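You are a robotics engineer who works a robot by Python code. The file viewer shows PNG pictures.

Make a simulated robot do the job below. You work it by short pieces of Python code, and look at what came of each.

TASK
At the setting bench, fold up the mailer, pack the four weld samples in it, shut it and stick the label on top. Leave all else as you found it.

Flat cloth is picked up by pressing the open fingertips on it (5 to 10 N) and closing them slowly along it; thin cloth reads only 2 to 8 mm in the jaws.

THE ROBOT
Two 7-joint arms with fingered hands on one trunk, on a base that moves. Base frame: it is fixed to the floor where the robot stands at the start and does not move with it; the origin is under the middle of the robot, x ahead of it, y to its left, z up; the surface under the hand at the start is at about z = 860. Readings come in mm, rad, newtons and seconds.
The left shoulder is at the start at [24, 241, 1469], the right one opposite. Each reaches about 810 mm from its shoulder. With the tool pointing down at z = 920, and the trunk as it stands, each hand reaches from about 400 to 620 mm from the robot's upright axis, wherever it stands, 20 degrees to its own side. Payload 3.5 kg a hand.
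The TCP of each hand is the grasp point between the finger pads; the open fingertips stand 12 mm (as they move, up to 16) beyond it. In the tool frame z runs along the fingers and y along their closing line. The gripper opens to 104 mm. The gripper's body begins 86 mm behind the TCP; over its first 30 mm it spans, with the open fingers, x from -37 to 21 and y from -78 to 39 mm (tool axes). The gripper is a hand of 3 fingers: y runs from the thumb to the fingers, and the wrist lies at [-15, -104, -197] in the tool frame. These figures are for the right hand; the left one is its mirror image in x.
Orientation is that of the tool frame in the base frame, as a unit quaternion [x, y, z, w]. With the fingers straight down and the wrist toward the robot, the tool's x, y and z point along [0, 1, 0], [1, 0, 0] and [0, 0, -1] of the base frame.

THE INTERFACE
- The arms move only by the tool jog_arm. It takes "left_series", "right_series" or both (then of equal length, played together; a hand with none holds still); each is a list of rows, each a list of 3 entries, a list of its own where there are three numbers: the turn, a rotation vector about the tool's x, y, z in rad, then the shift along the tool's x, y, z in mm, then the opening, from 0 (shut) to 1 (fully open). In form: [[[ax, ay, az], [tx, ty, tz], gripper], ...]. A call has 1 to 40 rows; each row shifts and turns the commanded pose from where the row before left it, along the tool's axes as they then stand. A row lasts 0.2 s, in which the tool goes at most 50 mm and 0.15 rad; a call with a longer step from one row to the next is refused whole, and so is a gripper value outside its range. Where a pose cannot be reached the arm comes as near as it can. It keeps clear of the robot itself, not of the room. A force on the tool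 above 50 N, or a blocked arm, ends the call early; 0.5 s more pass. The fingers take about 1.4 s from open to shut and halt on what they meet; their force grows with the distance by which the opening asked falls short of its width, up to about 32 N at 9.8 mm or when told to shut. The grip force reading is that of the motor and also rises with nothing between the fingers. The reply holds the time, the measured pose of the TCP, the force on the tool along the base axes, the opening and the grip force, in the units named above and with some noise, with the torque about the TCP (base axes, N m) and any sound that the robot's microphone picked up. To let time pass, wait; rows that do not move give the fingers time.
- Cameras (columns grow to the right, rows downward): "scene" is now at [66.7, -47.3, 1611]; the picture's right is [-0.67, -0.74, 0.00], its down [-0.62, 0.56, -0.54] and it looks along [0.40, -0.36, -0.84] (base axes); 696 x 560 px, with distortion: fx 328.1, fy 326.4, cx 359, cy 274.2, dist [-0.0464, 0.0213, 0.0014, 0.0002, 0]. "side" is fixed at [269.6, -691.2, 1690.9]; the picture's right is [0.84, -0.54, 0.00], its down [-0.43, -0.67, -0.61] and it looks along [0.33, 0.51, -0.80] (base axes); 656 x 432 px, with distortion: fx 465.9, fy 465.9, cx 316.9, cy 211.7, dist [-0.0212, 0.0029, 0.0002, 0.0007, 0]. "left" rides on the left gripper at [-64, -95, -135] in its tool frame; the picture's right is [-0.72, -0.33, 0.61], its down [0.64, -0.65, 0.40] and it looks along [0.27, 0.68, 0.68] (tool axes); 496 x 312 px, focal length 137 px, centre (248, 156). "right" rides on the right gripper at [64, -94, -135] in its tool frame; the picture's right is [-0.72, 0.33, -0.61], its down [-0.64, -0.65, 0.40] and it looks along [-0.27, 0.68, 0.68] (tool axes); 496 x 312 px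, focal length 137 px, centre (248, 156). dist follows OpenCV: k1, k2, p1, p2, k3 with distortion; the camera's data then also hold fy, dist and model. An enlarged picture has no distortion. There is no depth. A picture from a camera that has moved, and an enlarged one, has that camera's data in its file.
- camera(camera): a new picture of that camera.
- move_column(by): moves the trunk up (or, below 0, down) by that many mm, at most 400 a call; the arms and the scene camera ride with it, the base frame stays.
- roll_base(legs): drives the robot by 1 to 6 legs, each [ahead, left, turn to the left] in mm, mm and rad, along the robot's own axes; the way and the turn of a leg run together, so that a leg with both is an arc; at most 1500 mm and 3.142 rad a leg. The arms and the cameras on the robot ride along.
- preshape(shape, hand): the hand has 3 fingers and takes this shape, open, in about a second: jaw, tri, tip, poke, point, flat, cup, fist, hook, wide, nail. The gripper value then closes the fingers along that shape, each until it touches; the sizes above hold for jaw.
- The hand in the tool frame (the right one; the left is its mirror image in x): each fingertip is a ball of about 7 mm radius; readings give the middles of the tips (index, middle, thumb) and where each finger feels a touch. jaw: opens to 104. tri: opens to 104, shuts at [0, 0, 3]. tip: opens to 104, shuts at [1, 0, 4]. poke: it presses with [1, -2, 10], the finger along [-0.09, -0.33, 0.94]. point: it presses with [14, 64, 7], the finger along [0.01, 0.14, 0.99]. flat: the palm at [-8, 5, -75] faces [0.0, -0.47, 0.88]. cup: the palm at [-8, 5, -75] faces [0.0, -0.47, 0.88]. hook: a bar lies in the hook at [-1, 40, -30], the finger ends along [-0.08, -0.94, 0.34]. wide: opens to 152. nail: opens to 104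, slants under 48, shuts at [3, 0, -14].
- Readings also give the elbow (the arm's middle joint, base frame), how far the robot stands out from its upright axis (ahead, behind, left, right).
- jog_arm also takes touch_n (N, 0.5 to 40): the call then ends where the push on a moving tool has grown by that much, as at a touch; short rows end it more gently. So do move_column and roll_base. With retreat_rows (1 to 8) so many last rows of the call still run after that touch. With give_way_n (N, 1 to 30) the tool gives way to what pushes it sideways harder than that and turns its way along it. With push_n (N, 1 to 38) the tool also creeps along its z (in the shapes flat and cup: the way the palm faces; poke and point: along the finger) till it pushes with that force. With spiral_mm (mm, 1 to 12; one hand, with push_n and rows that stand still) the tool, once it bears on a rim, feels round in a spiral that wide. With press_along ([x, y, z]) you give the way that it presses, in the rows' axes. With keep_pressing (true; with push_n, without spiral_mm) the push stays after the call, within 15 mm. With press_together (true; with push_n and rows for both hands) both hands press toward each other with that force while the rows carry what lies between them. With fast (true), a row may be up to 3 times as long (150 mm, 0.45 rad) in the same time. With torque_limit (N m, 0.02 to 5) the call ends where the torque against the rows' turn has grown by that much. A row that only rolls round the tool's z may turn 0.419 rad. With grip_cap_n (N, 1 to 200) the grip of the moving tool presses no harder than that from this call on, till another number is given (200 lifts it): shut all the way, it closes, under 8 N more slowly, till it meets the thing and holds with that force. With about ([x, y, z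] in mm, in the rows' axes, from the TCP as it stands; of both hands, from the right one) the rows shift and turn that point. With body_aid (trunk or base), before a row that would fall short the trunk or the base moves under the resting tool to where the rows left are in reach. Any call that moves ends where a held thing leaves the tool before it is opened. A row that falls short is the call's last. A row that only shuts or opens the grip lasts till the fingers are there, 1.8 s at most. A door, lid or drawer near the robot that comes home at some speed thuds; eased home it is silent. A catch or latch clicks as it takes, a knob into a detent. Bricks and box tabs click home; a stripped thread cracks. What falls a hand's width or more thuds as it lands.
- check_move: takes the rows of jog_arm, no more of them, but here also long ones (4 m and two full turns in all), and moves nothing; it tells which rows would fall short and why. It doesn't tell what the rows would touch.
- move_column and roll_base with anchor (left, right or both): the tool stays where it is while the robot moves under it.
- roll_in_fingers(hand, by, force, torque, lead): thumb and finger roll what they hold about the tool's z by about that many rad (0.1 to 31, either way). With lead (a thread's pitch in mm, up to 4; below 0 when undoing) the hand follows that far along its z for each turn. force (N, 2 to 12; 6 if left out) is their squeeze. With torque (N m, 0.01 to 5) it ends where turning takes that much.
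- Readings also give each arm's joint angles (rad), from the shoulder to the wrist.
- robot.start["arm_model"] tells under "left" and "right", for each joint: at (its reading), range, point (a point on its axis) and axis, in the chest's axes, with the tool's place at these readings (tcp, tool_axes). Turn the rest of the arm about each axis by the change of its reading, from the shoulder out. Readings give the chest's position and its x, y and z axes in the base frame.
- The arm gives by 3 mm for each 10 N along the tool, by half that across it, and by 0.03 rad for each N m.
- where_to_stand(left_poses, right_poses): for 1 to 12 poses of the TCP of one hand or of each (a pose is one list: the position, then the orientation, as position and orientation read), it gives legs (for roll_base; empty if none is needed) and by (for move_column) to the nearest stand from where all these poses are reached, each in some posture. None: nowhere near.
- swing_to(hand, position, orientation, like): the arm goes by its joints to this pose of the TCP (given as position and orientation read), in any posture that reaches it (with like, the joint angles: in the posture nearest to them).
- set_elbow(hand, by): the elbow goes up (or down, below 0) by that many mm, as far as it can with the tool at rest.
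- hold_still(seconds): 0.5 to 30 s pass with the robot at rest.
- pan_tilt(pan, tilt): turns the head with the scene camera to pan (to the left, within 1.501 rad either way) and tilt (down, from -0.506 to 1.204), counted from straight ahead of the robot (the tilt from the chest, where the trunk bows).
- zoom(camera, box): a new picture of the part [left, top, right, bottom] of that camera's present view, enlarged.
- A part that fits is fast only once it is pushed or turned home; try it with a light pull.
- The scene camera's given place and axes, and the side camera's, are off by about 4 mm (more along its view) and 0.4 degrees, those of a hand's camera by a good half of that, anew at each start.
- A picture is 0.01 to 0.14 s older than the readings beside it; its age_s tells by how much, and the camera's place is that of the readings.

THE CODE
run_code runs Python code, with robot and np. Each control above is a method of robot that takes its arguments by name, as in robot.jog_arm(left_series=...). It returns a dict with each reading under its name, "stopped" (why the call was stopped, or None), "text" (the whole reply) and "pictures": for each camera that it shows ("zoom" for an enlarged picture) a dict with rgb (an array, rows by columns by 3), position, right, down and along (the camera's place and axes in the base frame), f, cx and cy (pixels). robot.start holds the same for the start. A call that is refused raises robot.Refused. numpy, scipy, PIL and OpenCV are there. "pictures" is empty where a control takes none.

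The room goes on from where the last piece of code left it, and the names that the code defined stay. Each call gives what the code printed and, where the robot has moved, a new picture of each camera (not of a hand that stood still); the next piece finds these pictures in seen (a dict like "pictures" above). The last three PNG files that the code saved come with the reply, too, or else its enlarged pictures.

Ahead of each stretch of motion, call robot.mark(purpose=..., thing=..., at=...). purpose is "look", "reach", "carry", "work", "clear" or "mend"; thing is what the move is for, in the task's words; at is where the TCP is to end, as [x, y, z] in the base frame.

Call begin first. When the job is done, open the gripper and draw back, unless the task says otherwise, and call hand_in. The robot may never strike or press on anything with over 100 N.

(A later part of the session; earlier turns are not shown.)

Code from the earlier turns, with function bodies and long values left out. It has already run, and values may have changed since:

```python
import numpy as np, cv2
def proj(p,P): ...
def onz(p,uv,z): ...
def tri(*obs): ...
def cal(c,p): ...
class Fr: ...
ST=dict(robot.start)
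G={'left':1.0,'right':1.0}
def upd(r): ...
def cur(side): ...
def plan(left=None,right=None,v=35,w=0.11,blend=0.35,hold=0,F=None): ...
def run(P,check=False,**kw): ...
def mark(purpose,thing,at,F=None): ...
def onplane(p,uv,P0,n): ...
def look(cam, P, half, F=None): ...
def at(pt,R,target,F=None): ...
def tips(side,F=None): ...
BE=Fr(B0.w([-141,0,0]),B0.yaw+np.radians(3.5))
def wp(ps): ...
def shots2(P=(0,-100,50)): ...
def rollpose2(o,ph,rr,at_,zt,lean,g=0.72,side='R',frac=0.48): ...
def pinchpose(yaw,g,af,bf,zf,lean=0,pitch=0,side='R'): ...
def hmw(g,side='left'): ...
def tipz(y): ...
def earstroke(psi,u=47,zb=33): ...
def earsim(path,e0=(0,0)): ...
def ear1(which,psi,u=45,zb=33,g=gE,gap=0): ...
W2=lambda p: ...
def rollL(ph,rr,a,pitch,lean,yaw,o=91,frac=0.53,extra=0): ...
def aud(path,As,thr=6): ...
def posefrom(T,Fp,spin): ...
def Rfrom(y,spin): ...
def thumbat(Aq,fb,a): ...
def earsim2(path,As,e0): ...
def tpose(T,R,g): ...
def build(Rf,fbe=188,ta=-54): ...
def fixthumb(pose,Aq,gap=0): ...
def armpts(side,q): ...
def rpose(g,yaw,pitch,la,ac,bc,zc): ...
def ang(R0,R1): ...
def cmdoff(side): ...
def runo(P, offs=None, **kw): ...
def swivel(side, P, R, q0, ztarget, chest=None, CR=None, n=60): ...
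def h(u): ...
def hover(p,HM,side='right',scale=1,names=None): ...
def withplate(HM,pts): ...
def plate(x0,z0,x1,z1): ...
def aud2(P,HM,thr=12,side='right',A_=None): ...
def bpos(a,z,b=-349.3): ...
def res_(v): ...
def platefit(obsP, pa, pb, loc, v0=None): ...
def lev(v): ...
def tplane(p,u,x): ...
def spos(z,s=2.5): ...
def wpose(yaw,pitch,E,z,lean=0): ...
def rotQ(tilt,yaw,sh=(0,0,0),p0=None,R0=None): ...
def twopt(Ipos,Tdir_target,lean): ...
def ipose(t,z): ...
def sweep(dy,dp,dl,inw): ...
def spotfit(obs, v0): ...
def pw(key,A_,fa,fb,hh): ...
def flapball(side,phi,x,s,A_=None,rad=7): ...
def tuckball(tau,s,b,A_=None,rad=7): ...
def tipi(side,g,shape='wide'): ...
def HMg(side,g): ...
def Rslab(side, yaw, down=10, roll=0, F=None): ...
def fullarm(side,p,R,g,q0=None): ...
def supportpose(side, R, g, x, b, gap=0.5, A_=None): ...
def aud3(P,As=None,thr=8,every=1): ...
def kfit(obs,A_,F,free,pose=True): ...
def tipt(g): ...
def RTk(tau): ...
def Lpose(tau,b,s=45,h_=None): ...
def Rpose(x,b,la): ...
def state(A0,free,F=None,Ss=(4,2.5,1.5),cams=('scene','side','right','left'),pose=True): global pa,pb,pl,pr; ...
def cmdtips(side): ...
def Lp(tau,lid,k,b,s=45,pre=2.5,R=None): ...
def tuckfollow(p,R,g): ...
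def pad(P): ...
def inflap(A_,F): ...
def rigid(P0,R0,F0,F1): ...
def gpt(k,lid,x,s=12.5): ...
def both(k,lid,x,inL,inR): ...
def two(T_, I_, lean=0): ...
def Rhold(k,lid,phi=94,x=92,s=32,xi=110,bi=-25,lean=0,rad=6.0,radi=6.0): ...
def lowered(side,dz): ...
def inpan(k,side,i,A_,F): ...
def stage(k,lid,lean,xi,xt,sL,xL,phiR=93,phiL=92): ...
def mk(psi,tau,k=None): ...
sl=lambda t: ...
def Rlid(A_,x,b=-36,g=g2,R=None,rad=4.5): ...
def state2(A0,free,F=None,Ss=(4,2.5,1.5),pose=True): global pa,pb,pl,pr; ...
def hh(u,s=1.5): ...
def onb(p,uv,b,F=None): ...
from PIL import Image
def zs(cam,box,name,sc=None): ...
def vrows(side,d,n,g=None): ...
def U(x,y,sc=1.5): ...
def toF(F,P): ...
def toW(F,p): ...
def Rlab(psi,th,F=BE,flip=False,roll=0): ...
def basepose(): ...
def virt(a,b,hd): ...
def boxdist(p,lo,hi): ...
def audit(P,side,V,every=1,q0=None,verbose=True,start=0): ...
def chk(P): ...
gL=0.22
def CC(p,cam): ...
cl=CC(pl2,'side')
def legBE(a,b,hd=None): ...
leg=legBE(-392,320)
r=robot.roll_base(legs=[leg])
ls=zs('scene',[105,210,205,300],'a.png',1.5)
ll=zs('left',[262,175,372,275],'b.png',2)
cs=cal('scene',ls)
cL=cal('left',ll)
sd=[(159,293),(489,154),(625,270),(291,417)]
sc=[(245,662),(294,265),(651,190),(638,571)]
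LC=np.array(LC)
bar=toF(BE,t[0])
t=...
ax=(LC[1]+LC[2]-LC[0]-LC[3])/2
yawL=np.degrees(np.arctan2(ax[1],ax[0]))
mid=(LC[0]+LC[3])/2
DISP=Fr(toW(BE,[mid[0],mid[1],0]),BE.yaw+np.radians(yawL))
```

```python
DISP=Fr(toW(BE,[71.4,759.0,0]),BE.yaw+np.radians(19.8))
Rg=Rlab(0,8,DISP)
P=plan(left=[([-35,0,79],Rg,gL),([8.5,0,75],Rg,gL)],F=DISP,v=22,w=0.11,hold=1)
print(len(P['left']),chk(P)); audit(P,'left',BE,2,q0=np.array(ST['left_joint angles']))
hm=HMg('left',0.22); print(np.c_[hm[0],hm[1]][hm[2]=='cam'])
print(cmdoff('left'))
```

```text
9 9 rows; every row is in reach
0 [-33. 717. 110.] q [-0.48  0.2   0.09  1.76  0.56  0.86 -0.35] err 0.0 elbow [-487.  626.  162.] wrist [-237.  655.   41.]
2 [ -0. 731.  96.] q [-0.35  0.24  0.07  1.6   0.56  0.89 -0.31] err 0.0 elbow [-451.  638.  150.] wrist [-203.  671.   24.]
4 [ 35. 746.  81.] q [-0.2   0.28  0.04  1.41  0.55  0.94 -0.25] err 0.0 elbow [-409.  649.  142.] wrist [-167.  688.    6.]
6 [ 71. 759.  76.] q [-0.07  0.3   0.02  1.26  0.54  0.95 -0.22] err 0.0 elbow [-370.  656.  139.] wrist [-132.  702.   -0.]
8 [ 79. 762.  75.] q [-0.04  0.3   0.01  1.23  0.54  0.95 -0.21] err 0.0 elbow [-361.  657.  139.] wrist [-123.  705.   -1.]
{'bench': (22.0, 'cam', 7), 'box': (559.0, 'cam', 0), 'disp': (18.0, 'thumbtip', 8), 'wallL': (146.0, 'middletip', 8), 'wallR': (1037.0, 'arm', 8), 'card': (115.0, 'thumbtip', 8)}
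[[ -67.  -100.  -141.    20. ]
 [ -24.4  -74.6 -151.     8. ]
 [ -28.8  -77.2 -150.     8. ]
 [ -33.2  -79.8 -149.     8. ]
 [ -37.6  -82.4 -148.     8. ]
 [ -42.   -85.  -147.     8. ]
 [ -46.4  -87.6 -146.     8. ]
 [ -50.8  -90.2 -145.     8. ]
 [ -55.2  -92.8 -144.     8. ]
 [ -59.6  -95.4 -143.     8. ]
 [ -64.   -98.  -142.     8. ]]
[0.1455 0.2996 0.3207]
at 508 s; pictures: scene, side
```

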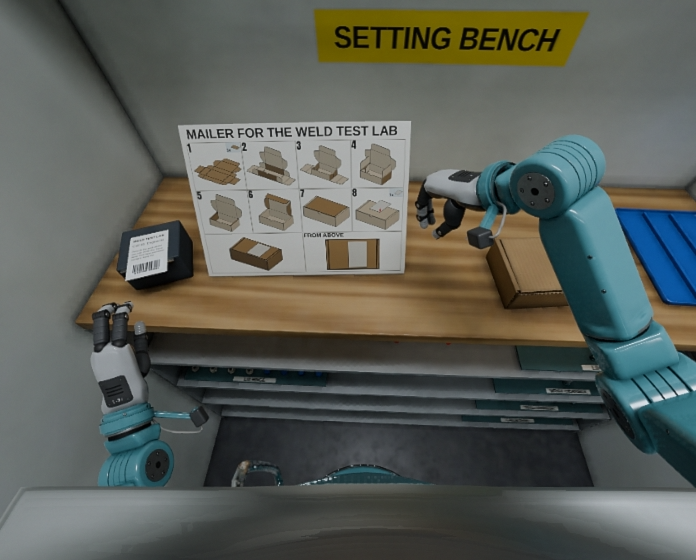

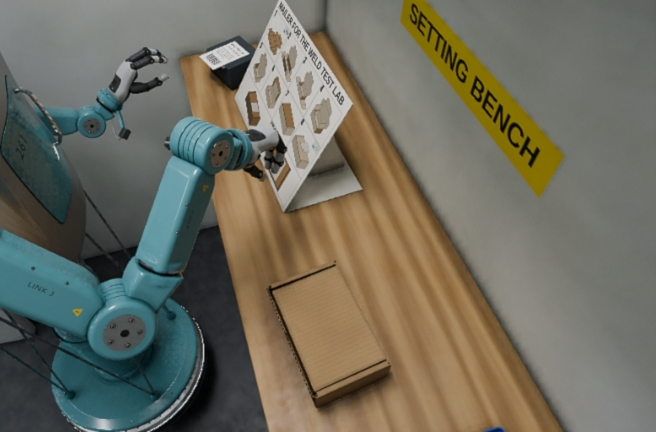

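```python
mark('reach','label',[8.5,0,75],DISP)
r=run(P)
print(ST['stopped'],toF(DISP,cur('left')[0]),ST['left_wrist_force'],ST['left_gripper_width'],cmdoff('left'))
print(tips('left',DISP))
def shotsL(Pw,half=70,sc=(1.5,1.5,2)):
    out={}
    for cam,nm,s in zip(('scene','side','left'),'abc',sc):
        try:
            p=look(cam,toF(BE,Pw),half,BE); out[cam]=p
            im=Image.fromarray(p['rgb']); im.resize((int(im.width*s),int(im.height*s)),Image.LANCZOS).save(nm+'.png')
        except Exception as e: print(cam,e)
    return out
sh=shotsL(toW(DISP,[20,0,75]),70)
```

```text
None [ 9.3064  1.6846 74.3   ] [0.9, 0.2, 0.1] 32.1 [-0.2803 -1.758   0.4131]
[[16.1 -4.8 96.8]
 [16.7 12.1 96.4]
 [ 8.9  1.8 49.6]]
at 510 s; pictures: scene, left, side, a.png, b.png, c.png
```

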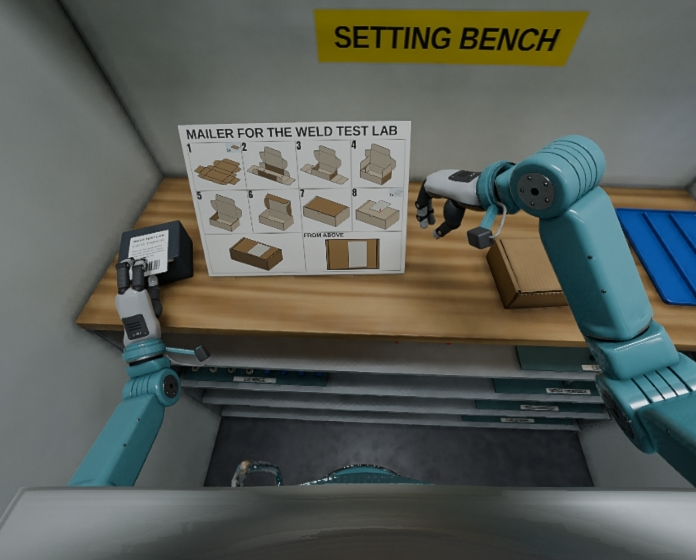

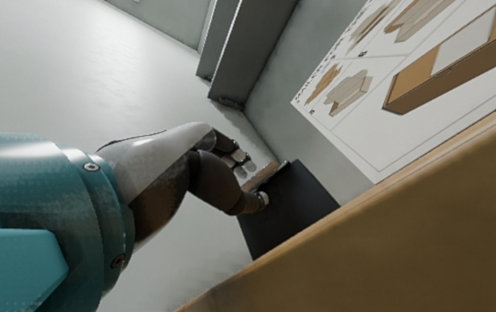

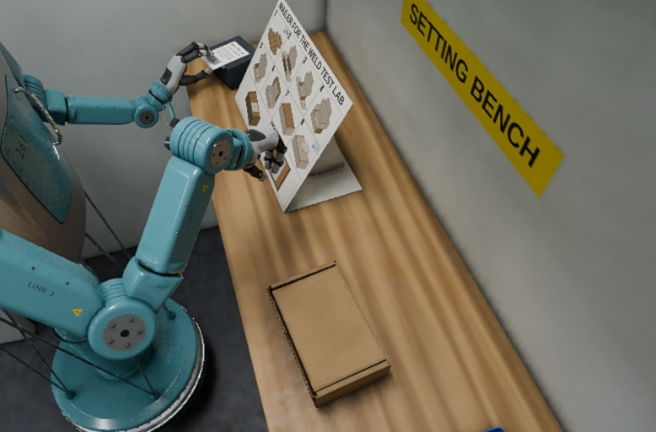

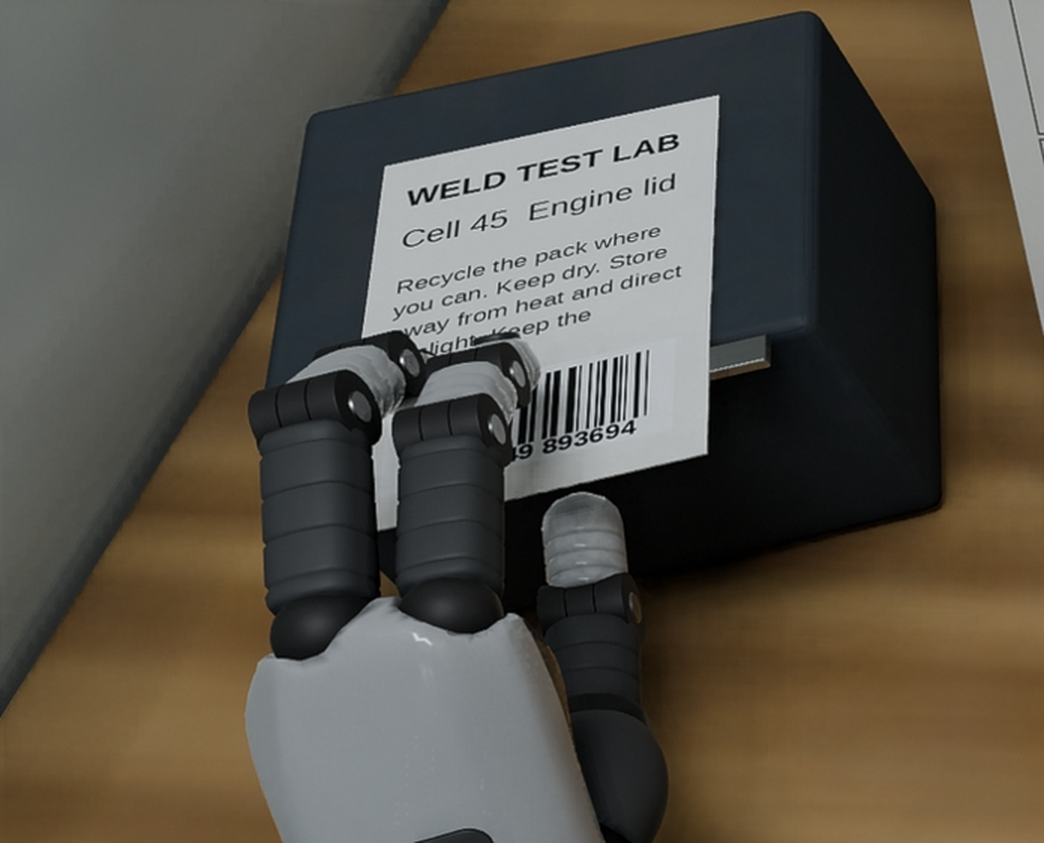

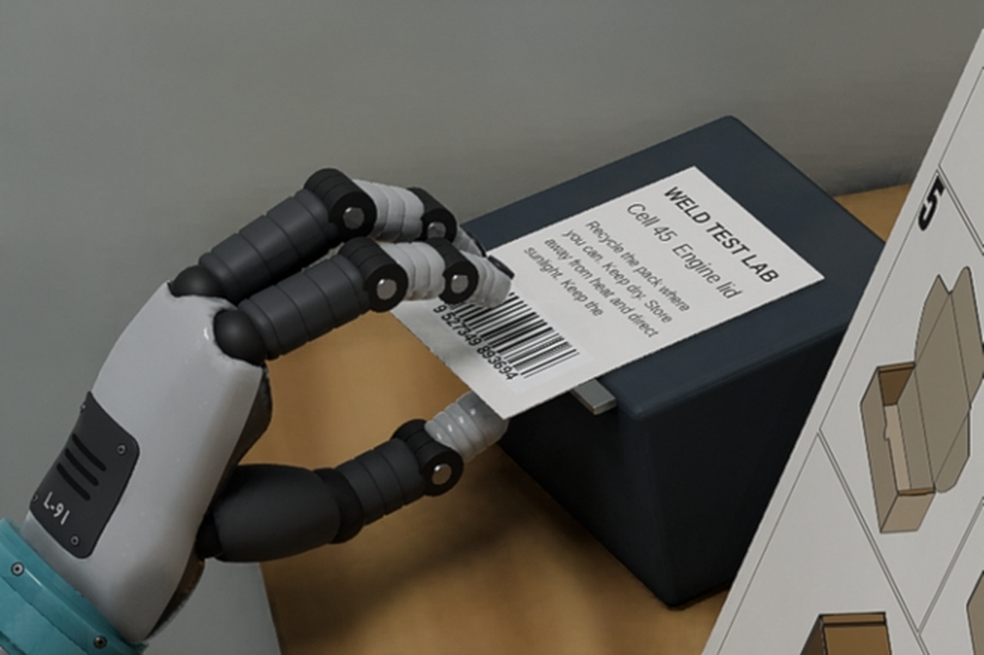

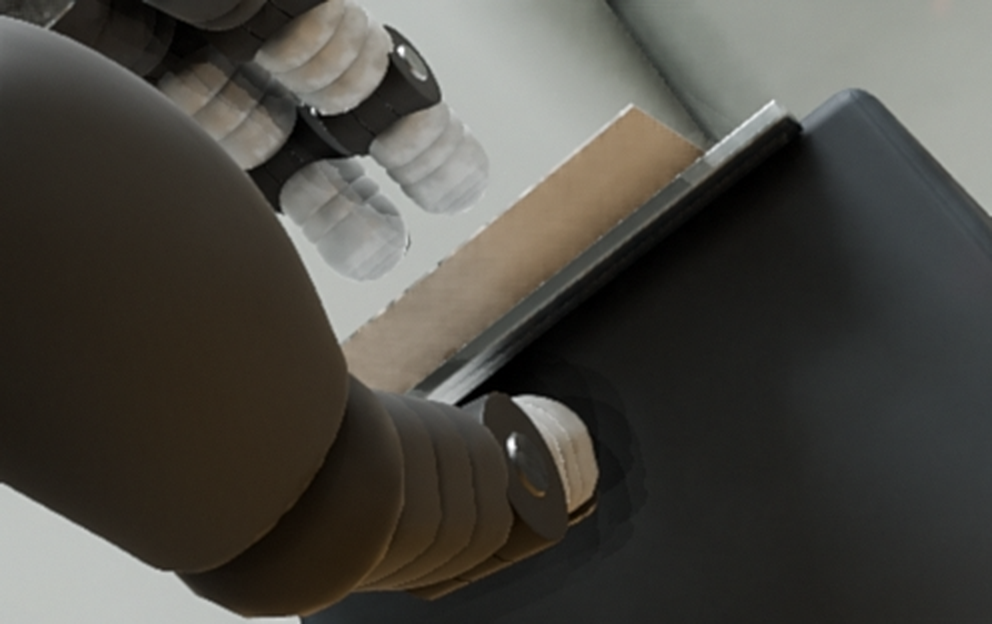

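```python
t=tri((sh['scene'],U(708,454)),(sh['left'],U(633,105,2)),(sh['side'],U(503,418))); print(toF(DISP,t[0]).round(1),t[1])
t=tri((sh['scene'],U(708,454)),(sh['left'],U(633,105,2))); print(toF(DISP,t[0]).round(1),t[1])
for q in[(633,105),(480,232),(345,343)]:
    print(toF(DISP,onplane(sh['left'],U(*q,2),DISP.o,DISP.R[:,0])).round(1))
# where the tips project
for cam,s in(('left',2),('scene',1.5),('side',1.5)):
    print(cam,[(np.array(proj(sh[cam],toW(DISP,t_)))*s).round(0).tolist() for t_ in tips('left',DISP)])
```

```text
[ -1.3 -38.4  74.5] [0.3 1.2 1.1]
[ -1.4 -38.   75. ] [0.7 0.7]
[ -0.  -37.1  76.1]
[  0.  -11.2  76. ]
[ 0.  13.5 76. ]
left [[442.0, 171.0], [366.0, 242.0], [532.0, 473.0]]
scene [[497.0, 371.0], [415.0, 389.0], [577.0, 529.0]]
side [[480.0, 275.0], [454.0, 250.0], [477.0, 408.0]]
at 510 s; pictures: none, as the robot has not moved
```

```python
mark('reach','label',[9.3,1.7,76],DISP)
rows=vrows('left',[0,0,1.7],1,g=0.14)+vrows('left',[0,0,0],1,g=0.0)+vrows('left',[0,0,0],4,g=0.0)
r=robot.jog_arm(left_series=rows,grip_cap_n=7); upd(r); G['left']=0.0
print(r['stopped'],toF(DISP,cur('left')[0]),r.get('left_mean force'),r['left_gripper_width'],r['left_grip_force'],r.get('left_touch'),r['left_fingertips'],r.get('heard'))
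print(tips('left',DISP))
sh=shotsL(toW(DISP,[20,0,75]),70)
```

```text
None [ 8.9363 -0.291  76.8   ] [0.46, -0.02, 1.96] 0.0 6.4 [[-5.5, -1.5, 3.1], [11.8, -0.1, 4.6], [-0.2, -2.5, 1.8]] [[-5.6, 4.3, 3.2], [11.3, 3.9, 4.2], [-0.1, -6.0, 3.0]] None
[[12.7 -5.9 80.6]
 [13.6 11.  80.1]
 [11.1 -0.4 70.4]]
at 512 s; pictures: scene, left, side, a.png, b.png, c.png
```

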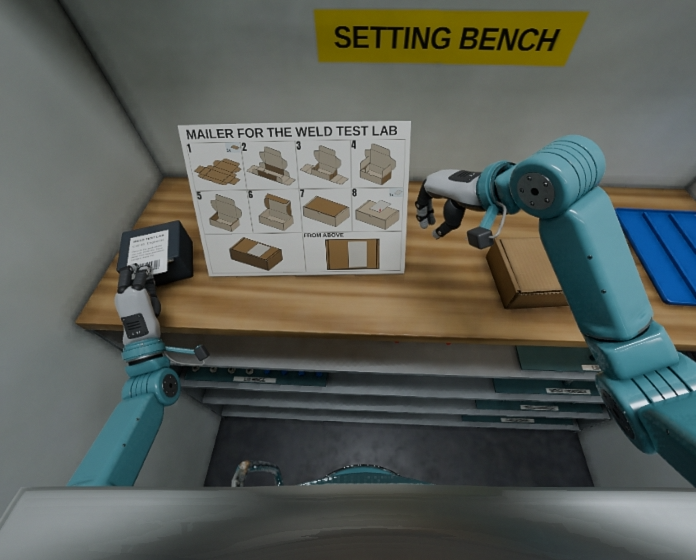

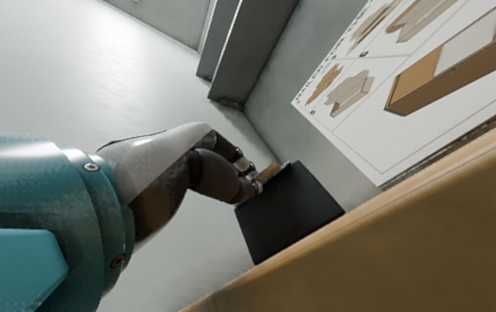

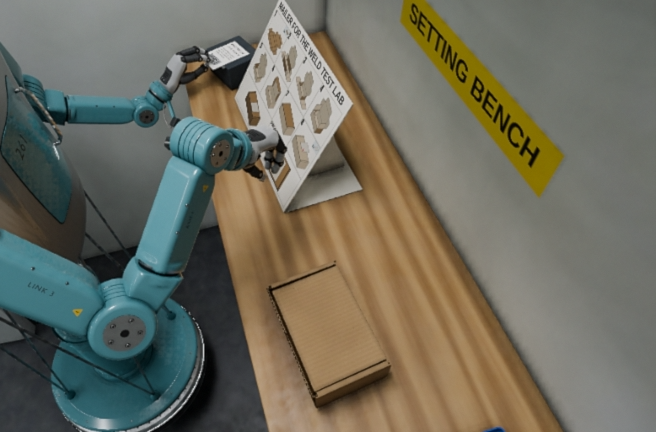

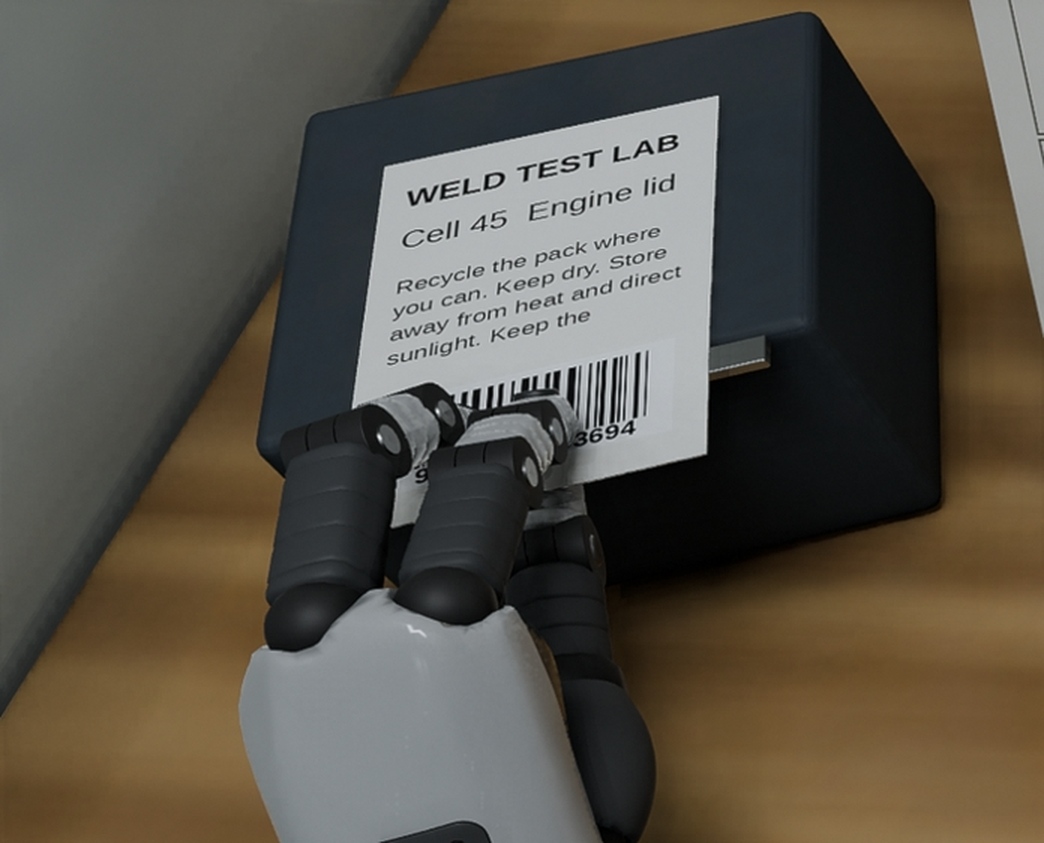

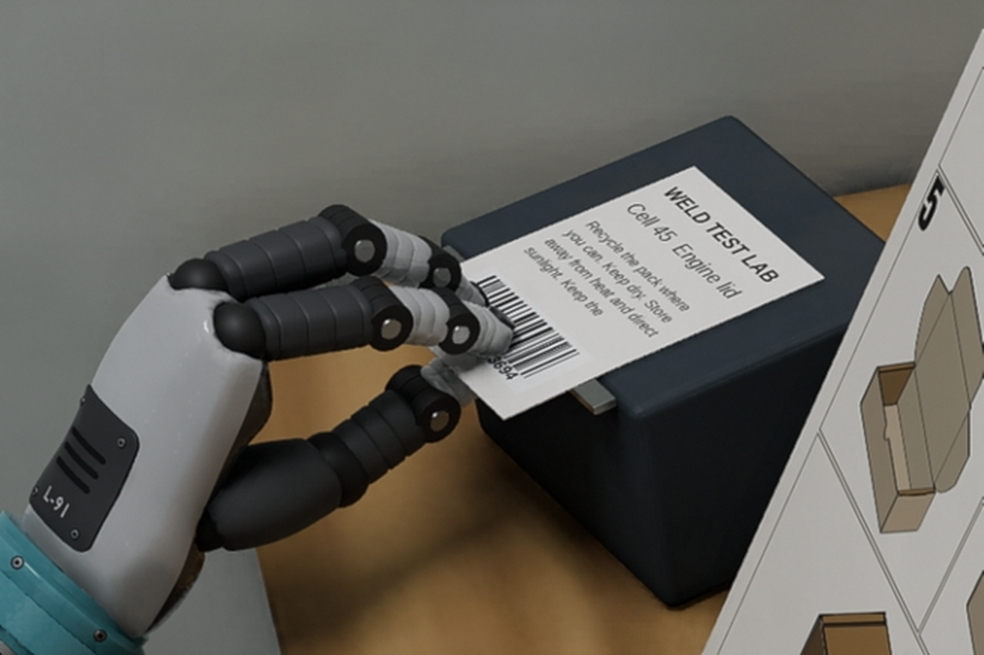

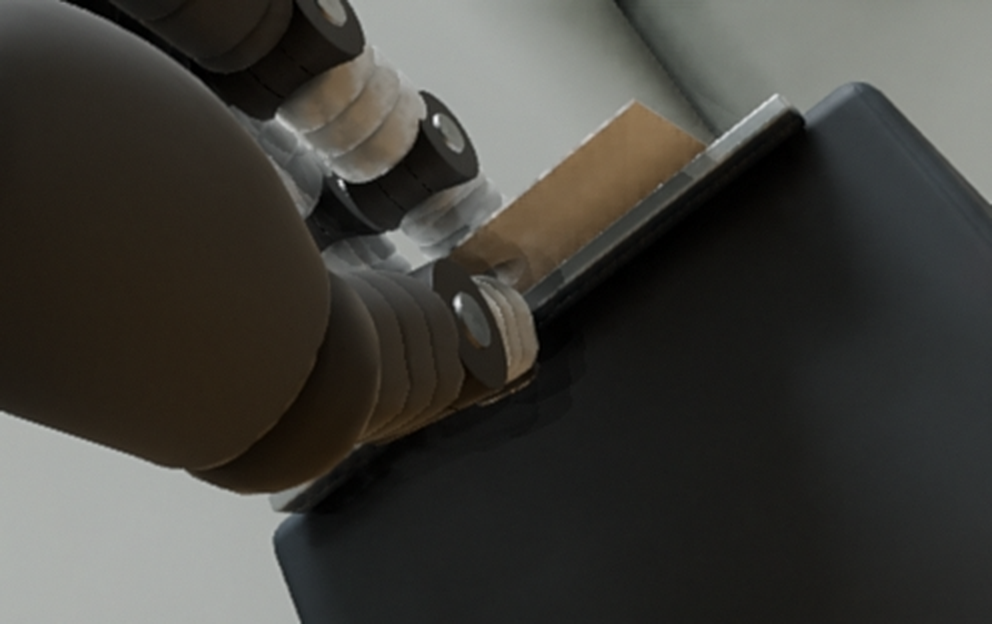

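```python
mark('carry','label',[7,0,86],DISP)
d=DISP.R@np.array([-1.0,0,8.0])
rows=vrows('left',d,6,g=0.0)+vrows('left',[0,0,0],3,g=0.0)
r=robot.jog_arm(left_series=rows,touch_n=6); upd(r)
print(r['stopped'],toF(DISP,cur('left')[0]),r.get('left_mean force'),r['left_wrist_force'],r['left_gripper_width'],r['left_grip_force'],r.get('left_touch'),r['left_fingertips'],r.get('heard'))
print(tips('left',DISP))
sh=shotsL(toW(DISP,[30,0,80]),80)
```

```text
None [ 7.6667  0.1189 83.2   ] [3.37, 1.1, -0.9] [3.1, 1.0, -1.2] 0.0 7.3 [[-5.9, -0.6, 2.8], [10.6, -1.5, 4.0], [0.0, -2.5, 2.8]] [[-5.9, 3.5, 4.0], [10.3, 3.3, 4.0], [0.0, -8.0, 2.9]] None
[[12.1 -5.8 86.1]
 [12.1 10.4 85.9]
 [ 9.4  0.2 74.9]]
at 514 s; pictures: scene, left, side, a.png, b.png, c.png
```

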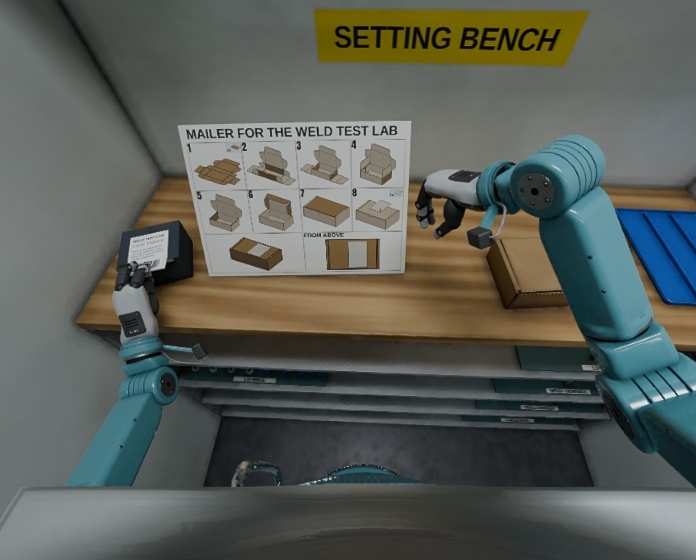

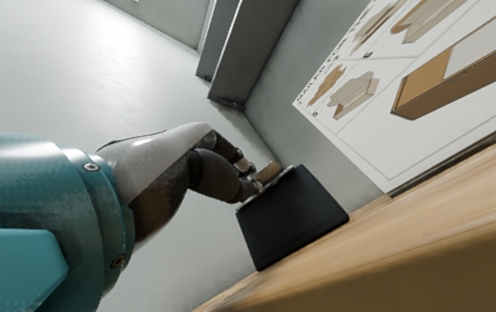

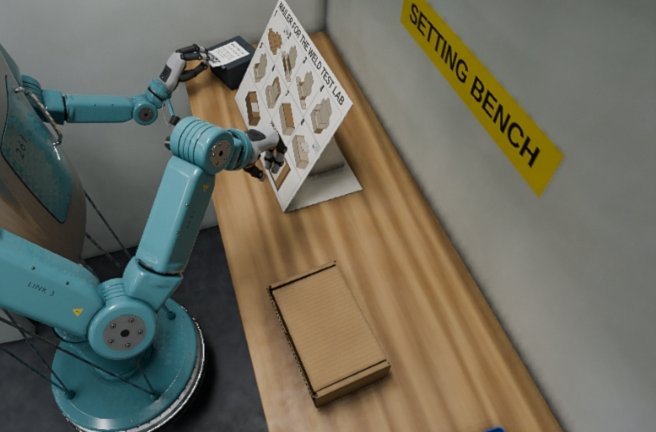

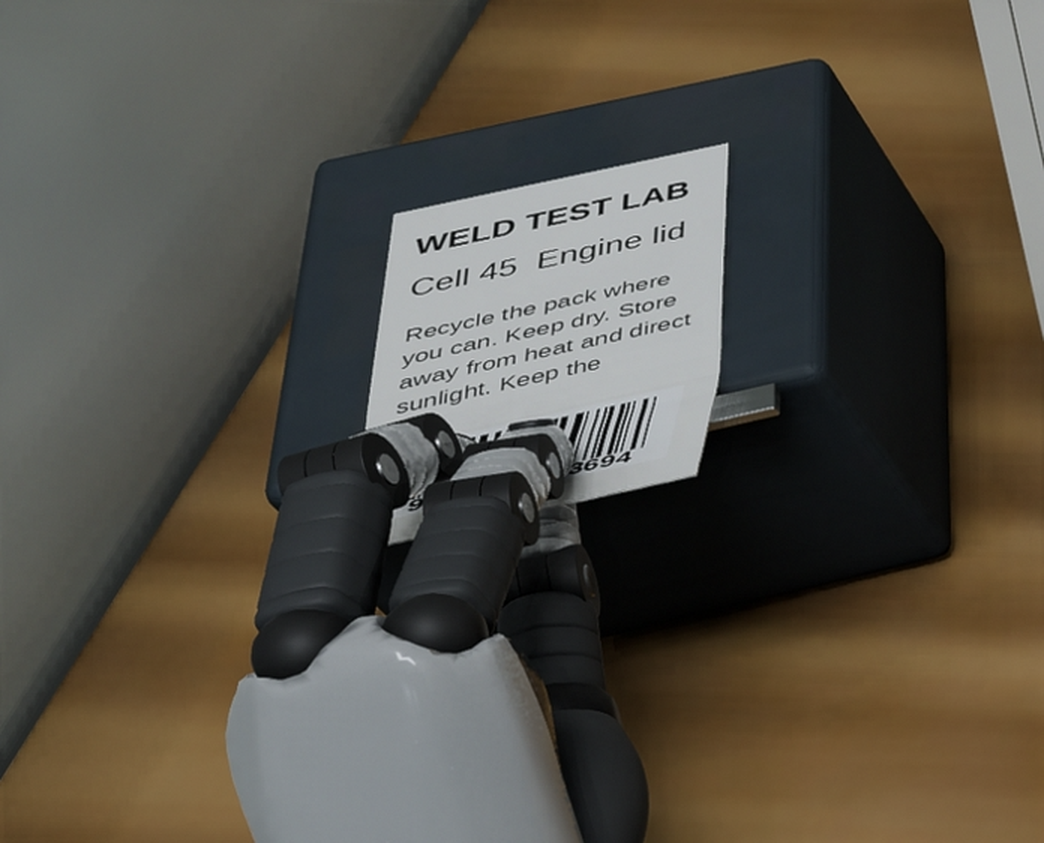

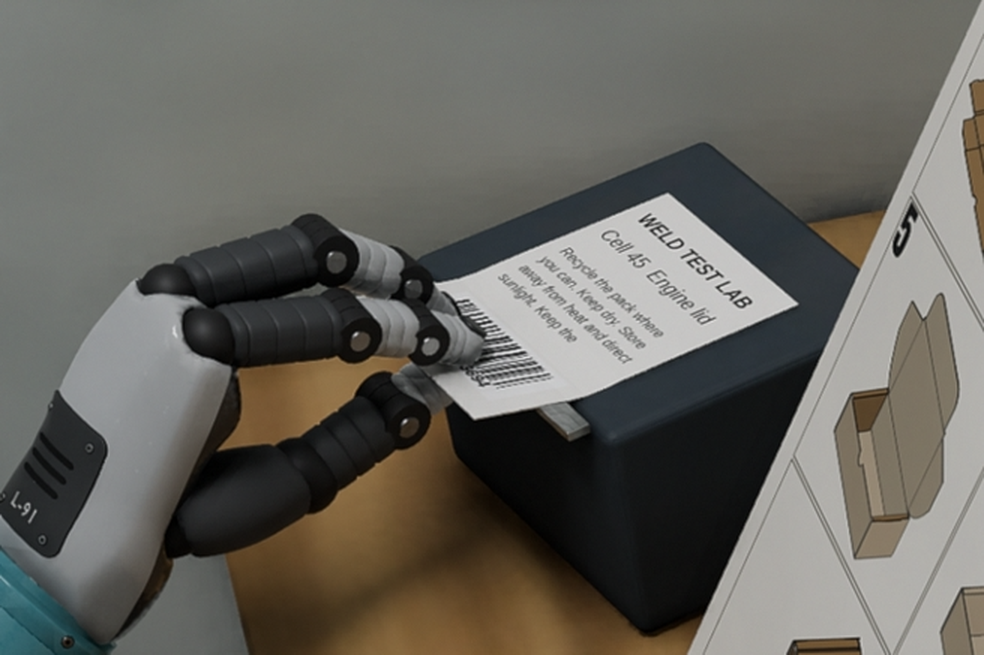

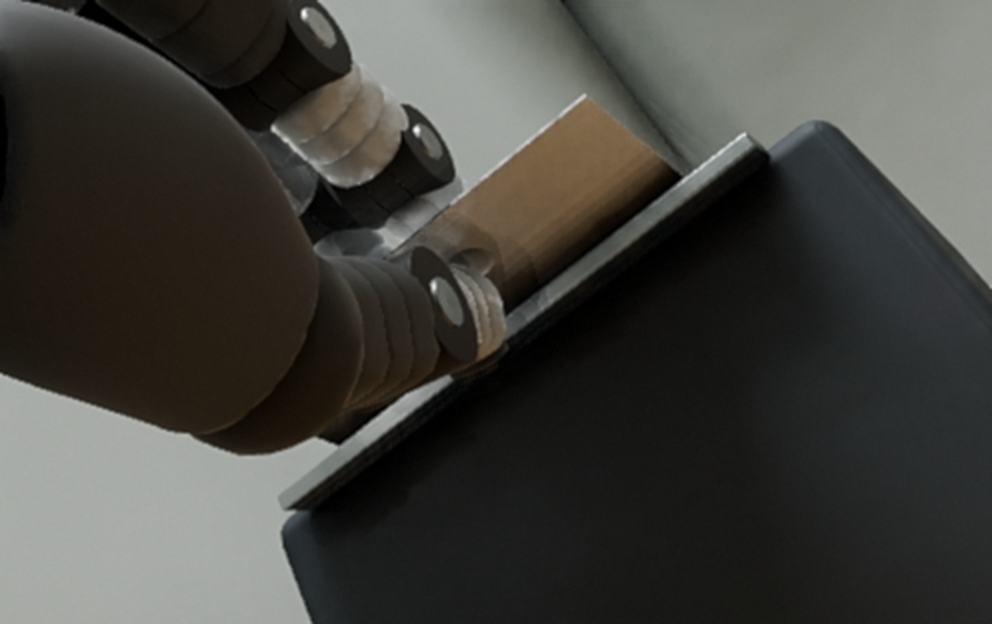

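```python
PIN=np.array([0,-1.5,3.3])
def pinnow(F): 
    p,R=cur('left')[:2]; return toF(F,p+R@PIN)
print(pinnow(DISP),cmdoff('left'))
wp_=[]
for Q,th in (([13.5,0,86.5],15),([16.5,0,90.5],22),([19,0,98],27)):
    R_=Rlab(0,th,DISP); wp_.append((at(PIN,R_,Q,DISP),R_,0.0))
print([np.round(w[0],1) for w in wp_])
P=plan(left=wp_,F=DISP,v=2.2,w=0.04,hold=2)
print(len(P['left']),chk(P)); audit(P,'left',BE,4,q0=np.array(ST['left_joint angles']))
```

```text
[10.7208  0.1348 81.2477] [-0.0638 -0.1093  1.7044]
[array([10.7,  0. , 88.8]), array([14. , -0. , 93.1]), array([ 16.7,   0. , 100.8])]
14 14 rows; every row is in reach
0 [ 79. 762.  84.] q [-0.07  0.3   0.04  1.31  0.54  0.88 -0.23] err 0.0 elbow [-369.  656.  140.] wrist [-125.  704.   12.]
4 [ 82. 763.  90.] q [-0.13  0.28  0.11  1.5   0.61  0.61 -0.31] err 0.0 elbow [-388.  652.  140.] wrist [-129.  703.   48.]
8 [ 86. 764.  97.] q [-0.16  0.23  0.2   1.65  0.66  0.35 -0.41] err 0.0 elbow [-396.  639.  138.] wrist [-129.  703.   82.]
12 [ 87. 765. 101.] q [-0.15  0.19  0.24  1.71  0.67  0.23 -0.45] err 0.0 elbow [-395.  629.  135.] wrist [-128.  703.   97.]
13 [ 87. 765. 101.] q [-0.15  0.19  0.24  1.71  0.67  0.23 -0.45] err 0.0 elbow [-395.  629.  135.] wrist [-128.  703.   97.]
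{'bench': (25.0, 'cam', 0), 'box': (575.0, 'cam', 13), 'disp': (13.0, 'thumbtip', 5), 'wallL': (143.0, 'middletip', 10), 'wallR': (1037.0, 'arm', 0), 'card': (121.0, 'indextip', 6)}
at 514 s; pictures: scene, side
```

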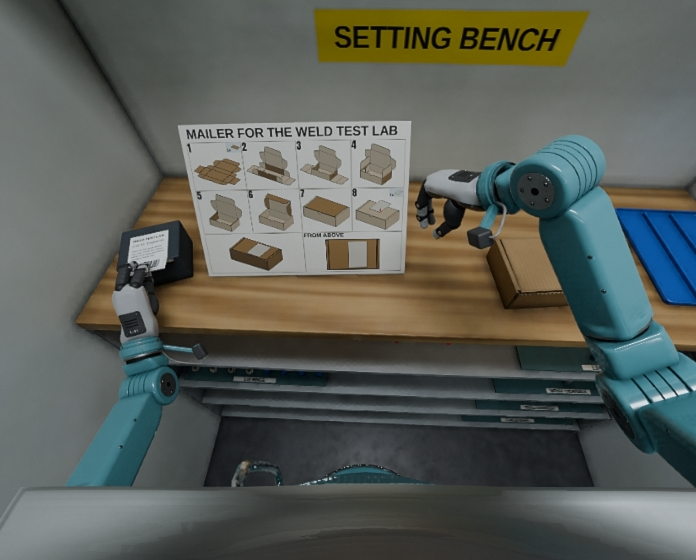

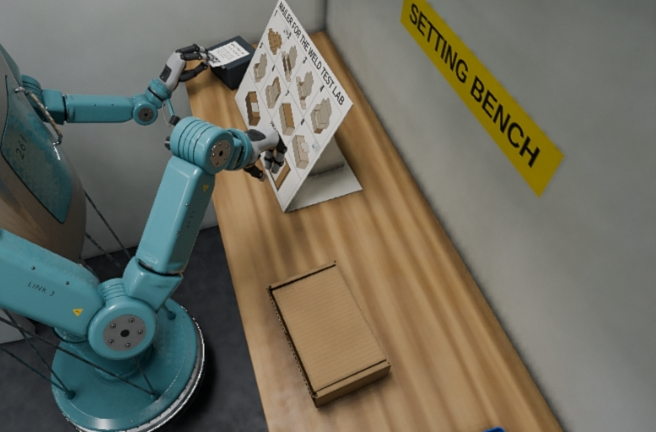

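```python
mark('carry','label',wp_[-1][0],DISP)
r=run(P,touch_n=5)
def rep(side='left',F=None):
    print(ST['stopped'],'pin',pinnow(F).round(1),'F',(np.array(ST[side+'_wrist_force'])@F.R).round(1),'mean',(np.array(ST.get(side+'_mean force'))@F.R).round(2),'grip',ST[side+'_grip_force'],ST[side+'_gripper_width'],ST.get(side+'_touch'),ST[side+'_fingertips'])
rep('left',DISP)
sh=shotsL(toW(DISP,[40,0,85]),80)
```

```text
None pin [ 18.7   0.8 100.5] F [-0.2 -0.3  0.3] mean [ 0.12  0.29 -0.01] grip 7.0 0.0 [[-5.7, -0.6, 3.1], [11.4, -1.5, 3.1], [0.6, -2.3, 4.0]] [[-5.9, 3.5, 4.0], [11.5, 2.4, 4.1], [-0.5, -6.9, 2.3]]
at 517 s; pictures: scene, left, side, a.png, b.png, c.png
```

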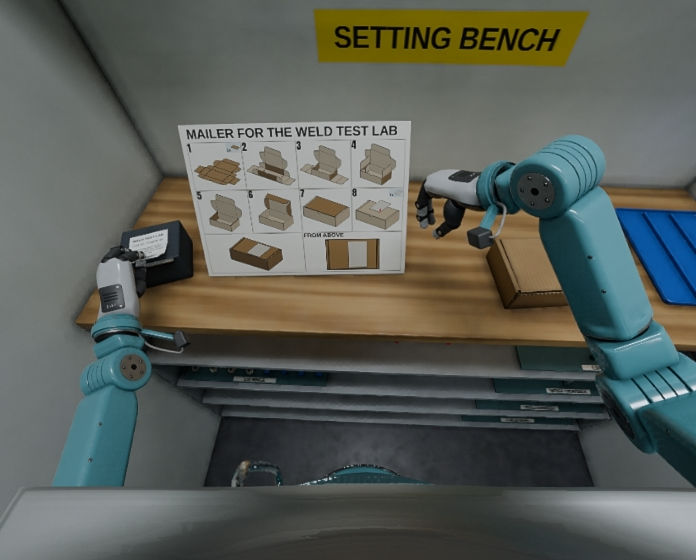

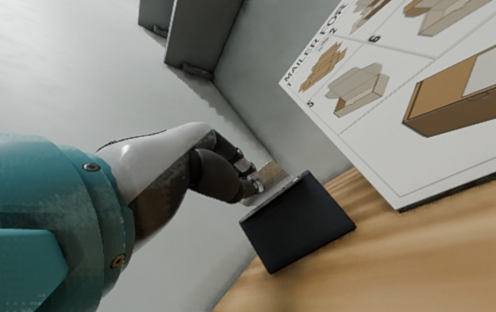

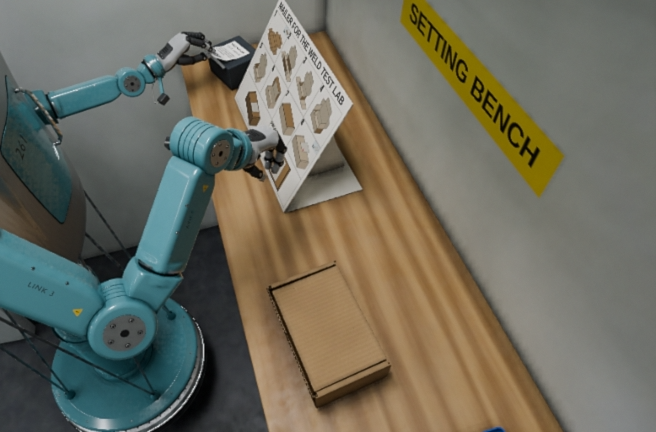

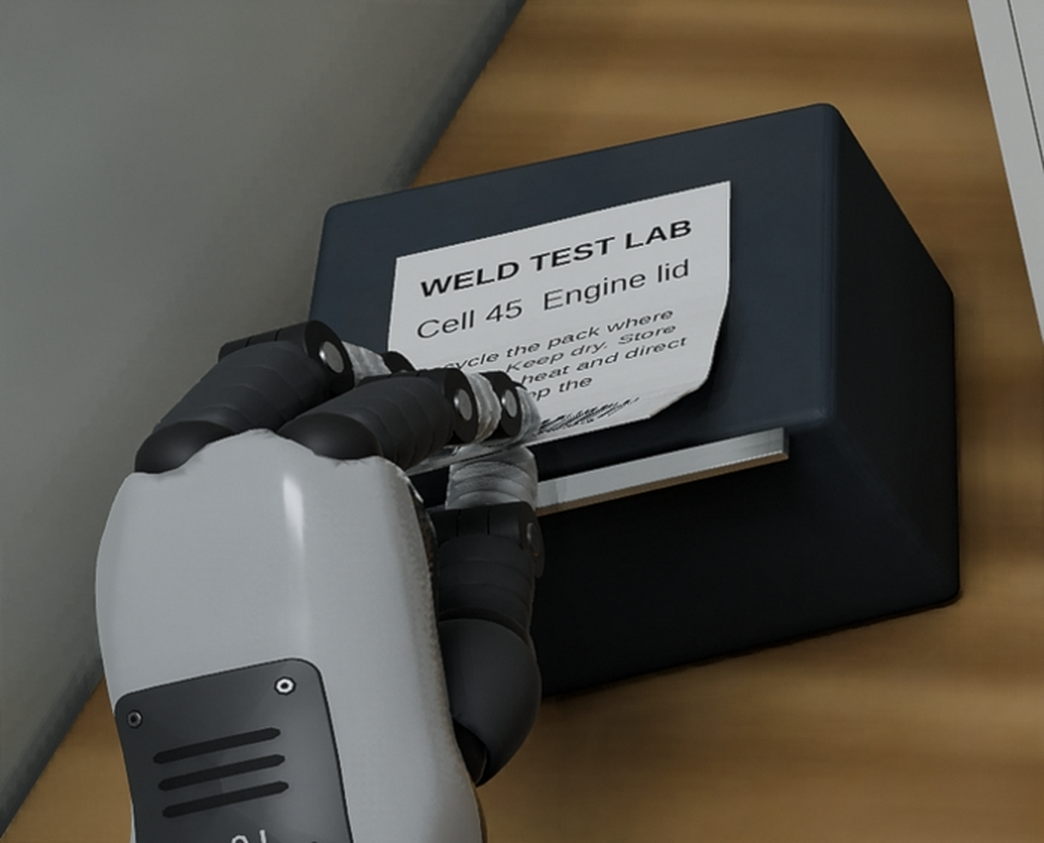

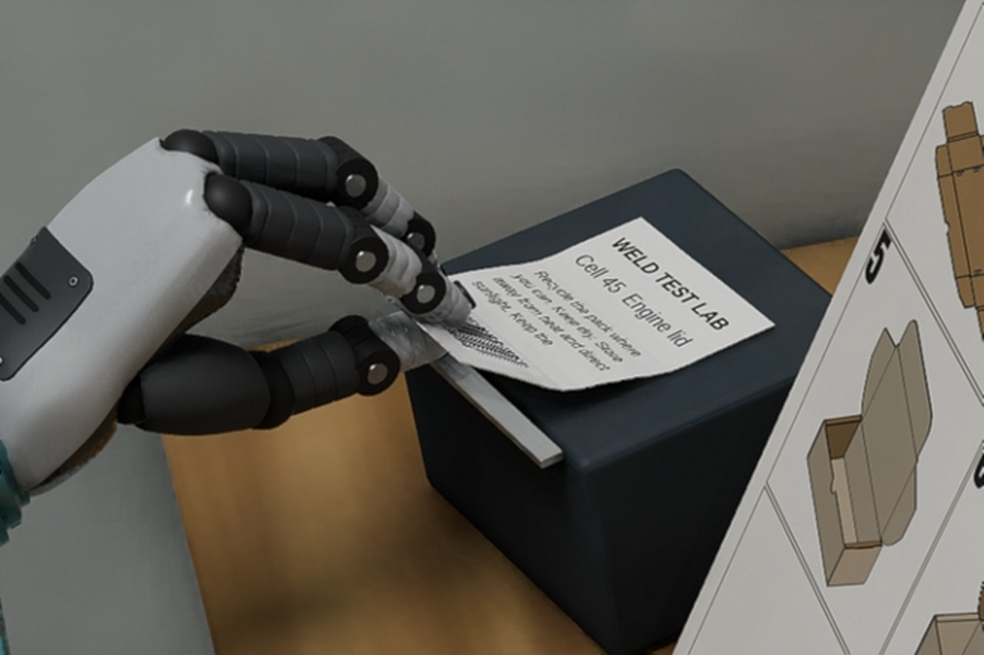

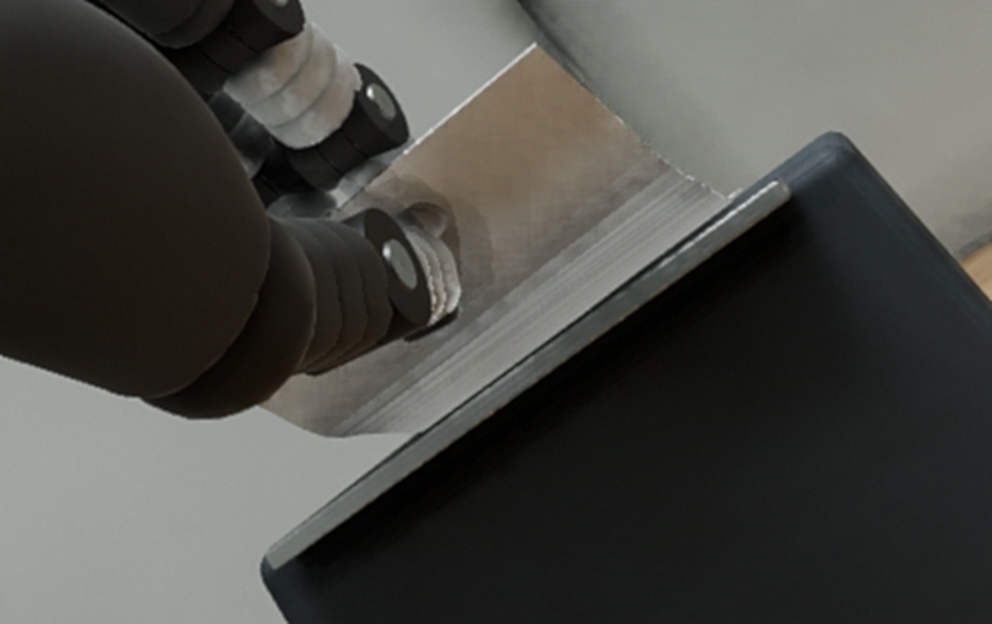

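```python
Vs=[]
for q1,q2 in (((651,418),(476,374)),((706,384),(556,390)),((728,300),(662,373)),((730,181),(775,328)),((397,257),(640,217))):
    t=tri((sh['scene'],U(*q1)),(sh['side'],U(*q2))); Vs.append(toF(DISP,t[0])); print(Vs[-1].round(1),t[1])
t=tri((sh['scene'],U(651,418)),(sh['left'],U(535,43,2))); print(toF(DISP,t[0]).round(1),t[1])
print([round(float(np.linalg.norm(Vs[i+1]-Vs[i])),1) for i in range(4)])
```

```text
[ 16.  -34.9  99.4] [1.4 1.4]
[ 38.6 -38.3  85.1] [0.5 0.5]
[ 74.9 -37.4  75.1] [0.6 0.6]
[116.3 -36.5  74. ] [1.2 1.2]
[114.6  39.5  74.2] [1.1 1.1]
[  7.9 -38.5 109.3] [0.6 0.6]
[26.9, 37.7, 41.4, 76.0]
at 517 s; pictures: none, as the robot has not moved
```

```python
wp_=[]
for Q,th in (([25,0,116],28),([31,0,138],28),([31,0,152],26)):
    R_=Rlab(0,th,DISP); wp_.append((at(PIN,R_,Q,DISP),R_,0.0))
P=plan(left=wp_,F=DISP,v=4,w=0.04,hold=2)
print(len(P['left']))
mark('carry','label',wp_[-1][0],DISP)
r=run(P,touch_n=6)
rep('left',DISP)
sh=shotsL(toW(DISP,[60,0,110]),85)
```

```text
17
None pin [ 31.8  -0.6 149.7] F [-0.6  0.7 -0.1] mean [ 0.09 -0.21 -0.45] grip 7.8 0.0 [[-5.9, -1.2, 2.6], [11.8, -2.7, 3.4], [0.3, -1.7, 3.6]] [[-5.9, 3.5, 4.0], [10.8, 3.6, 5.1], [-0.5, -6.9, 2.3]]
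at 521 s; pictures: scene, left, side, a.png, b.png, c.png
```

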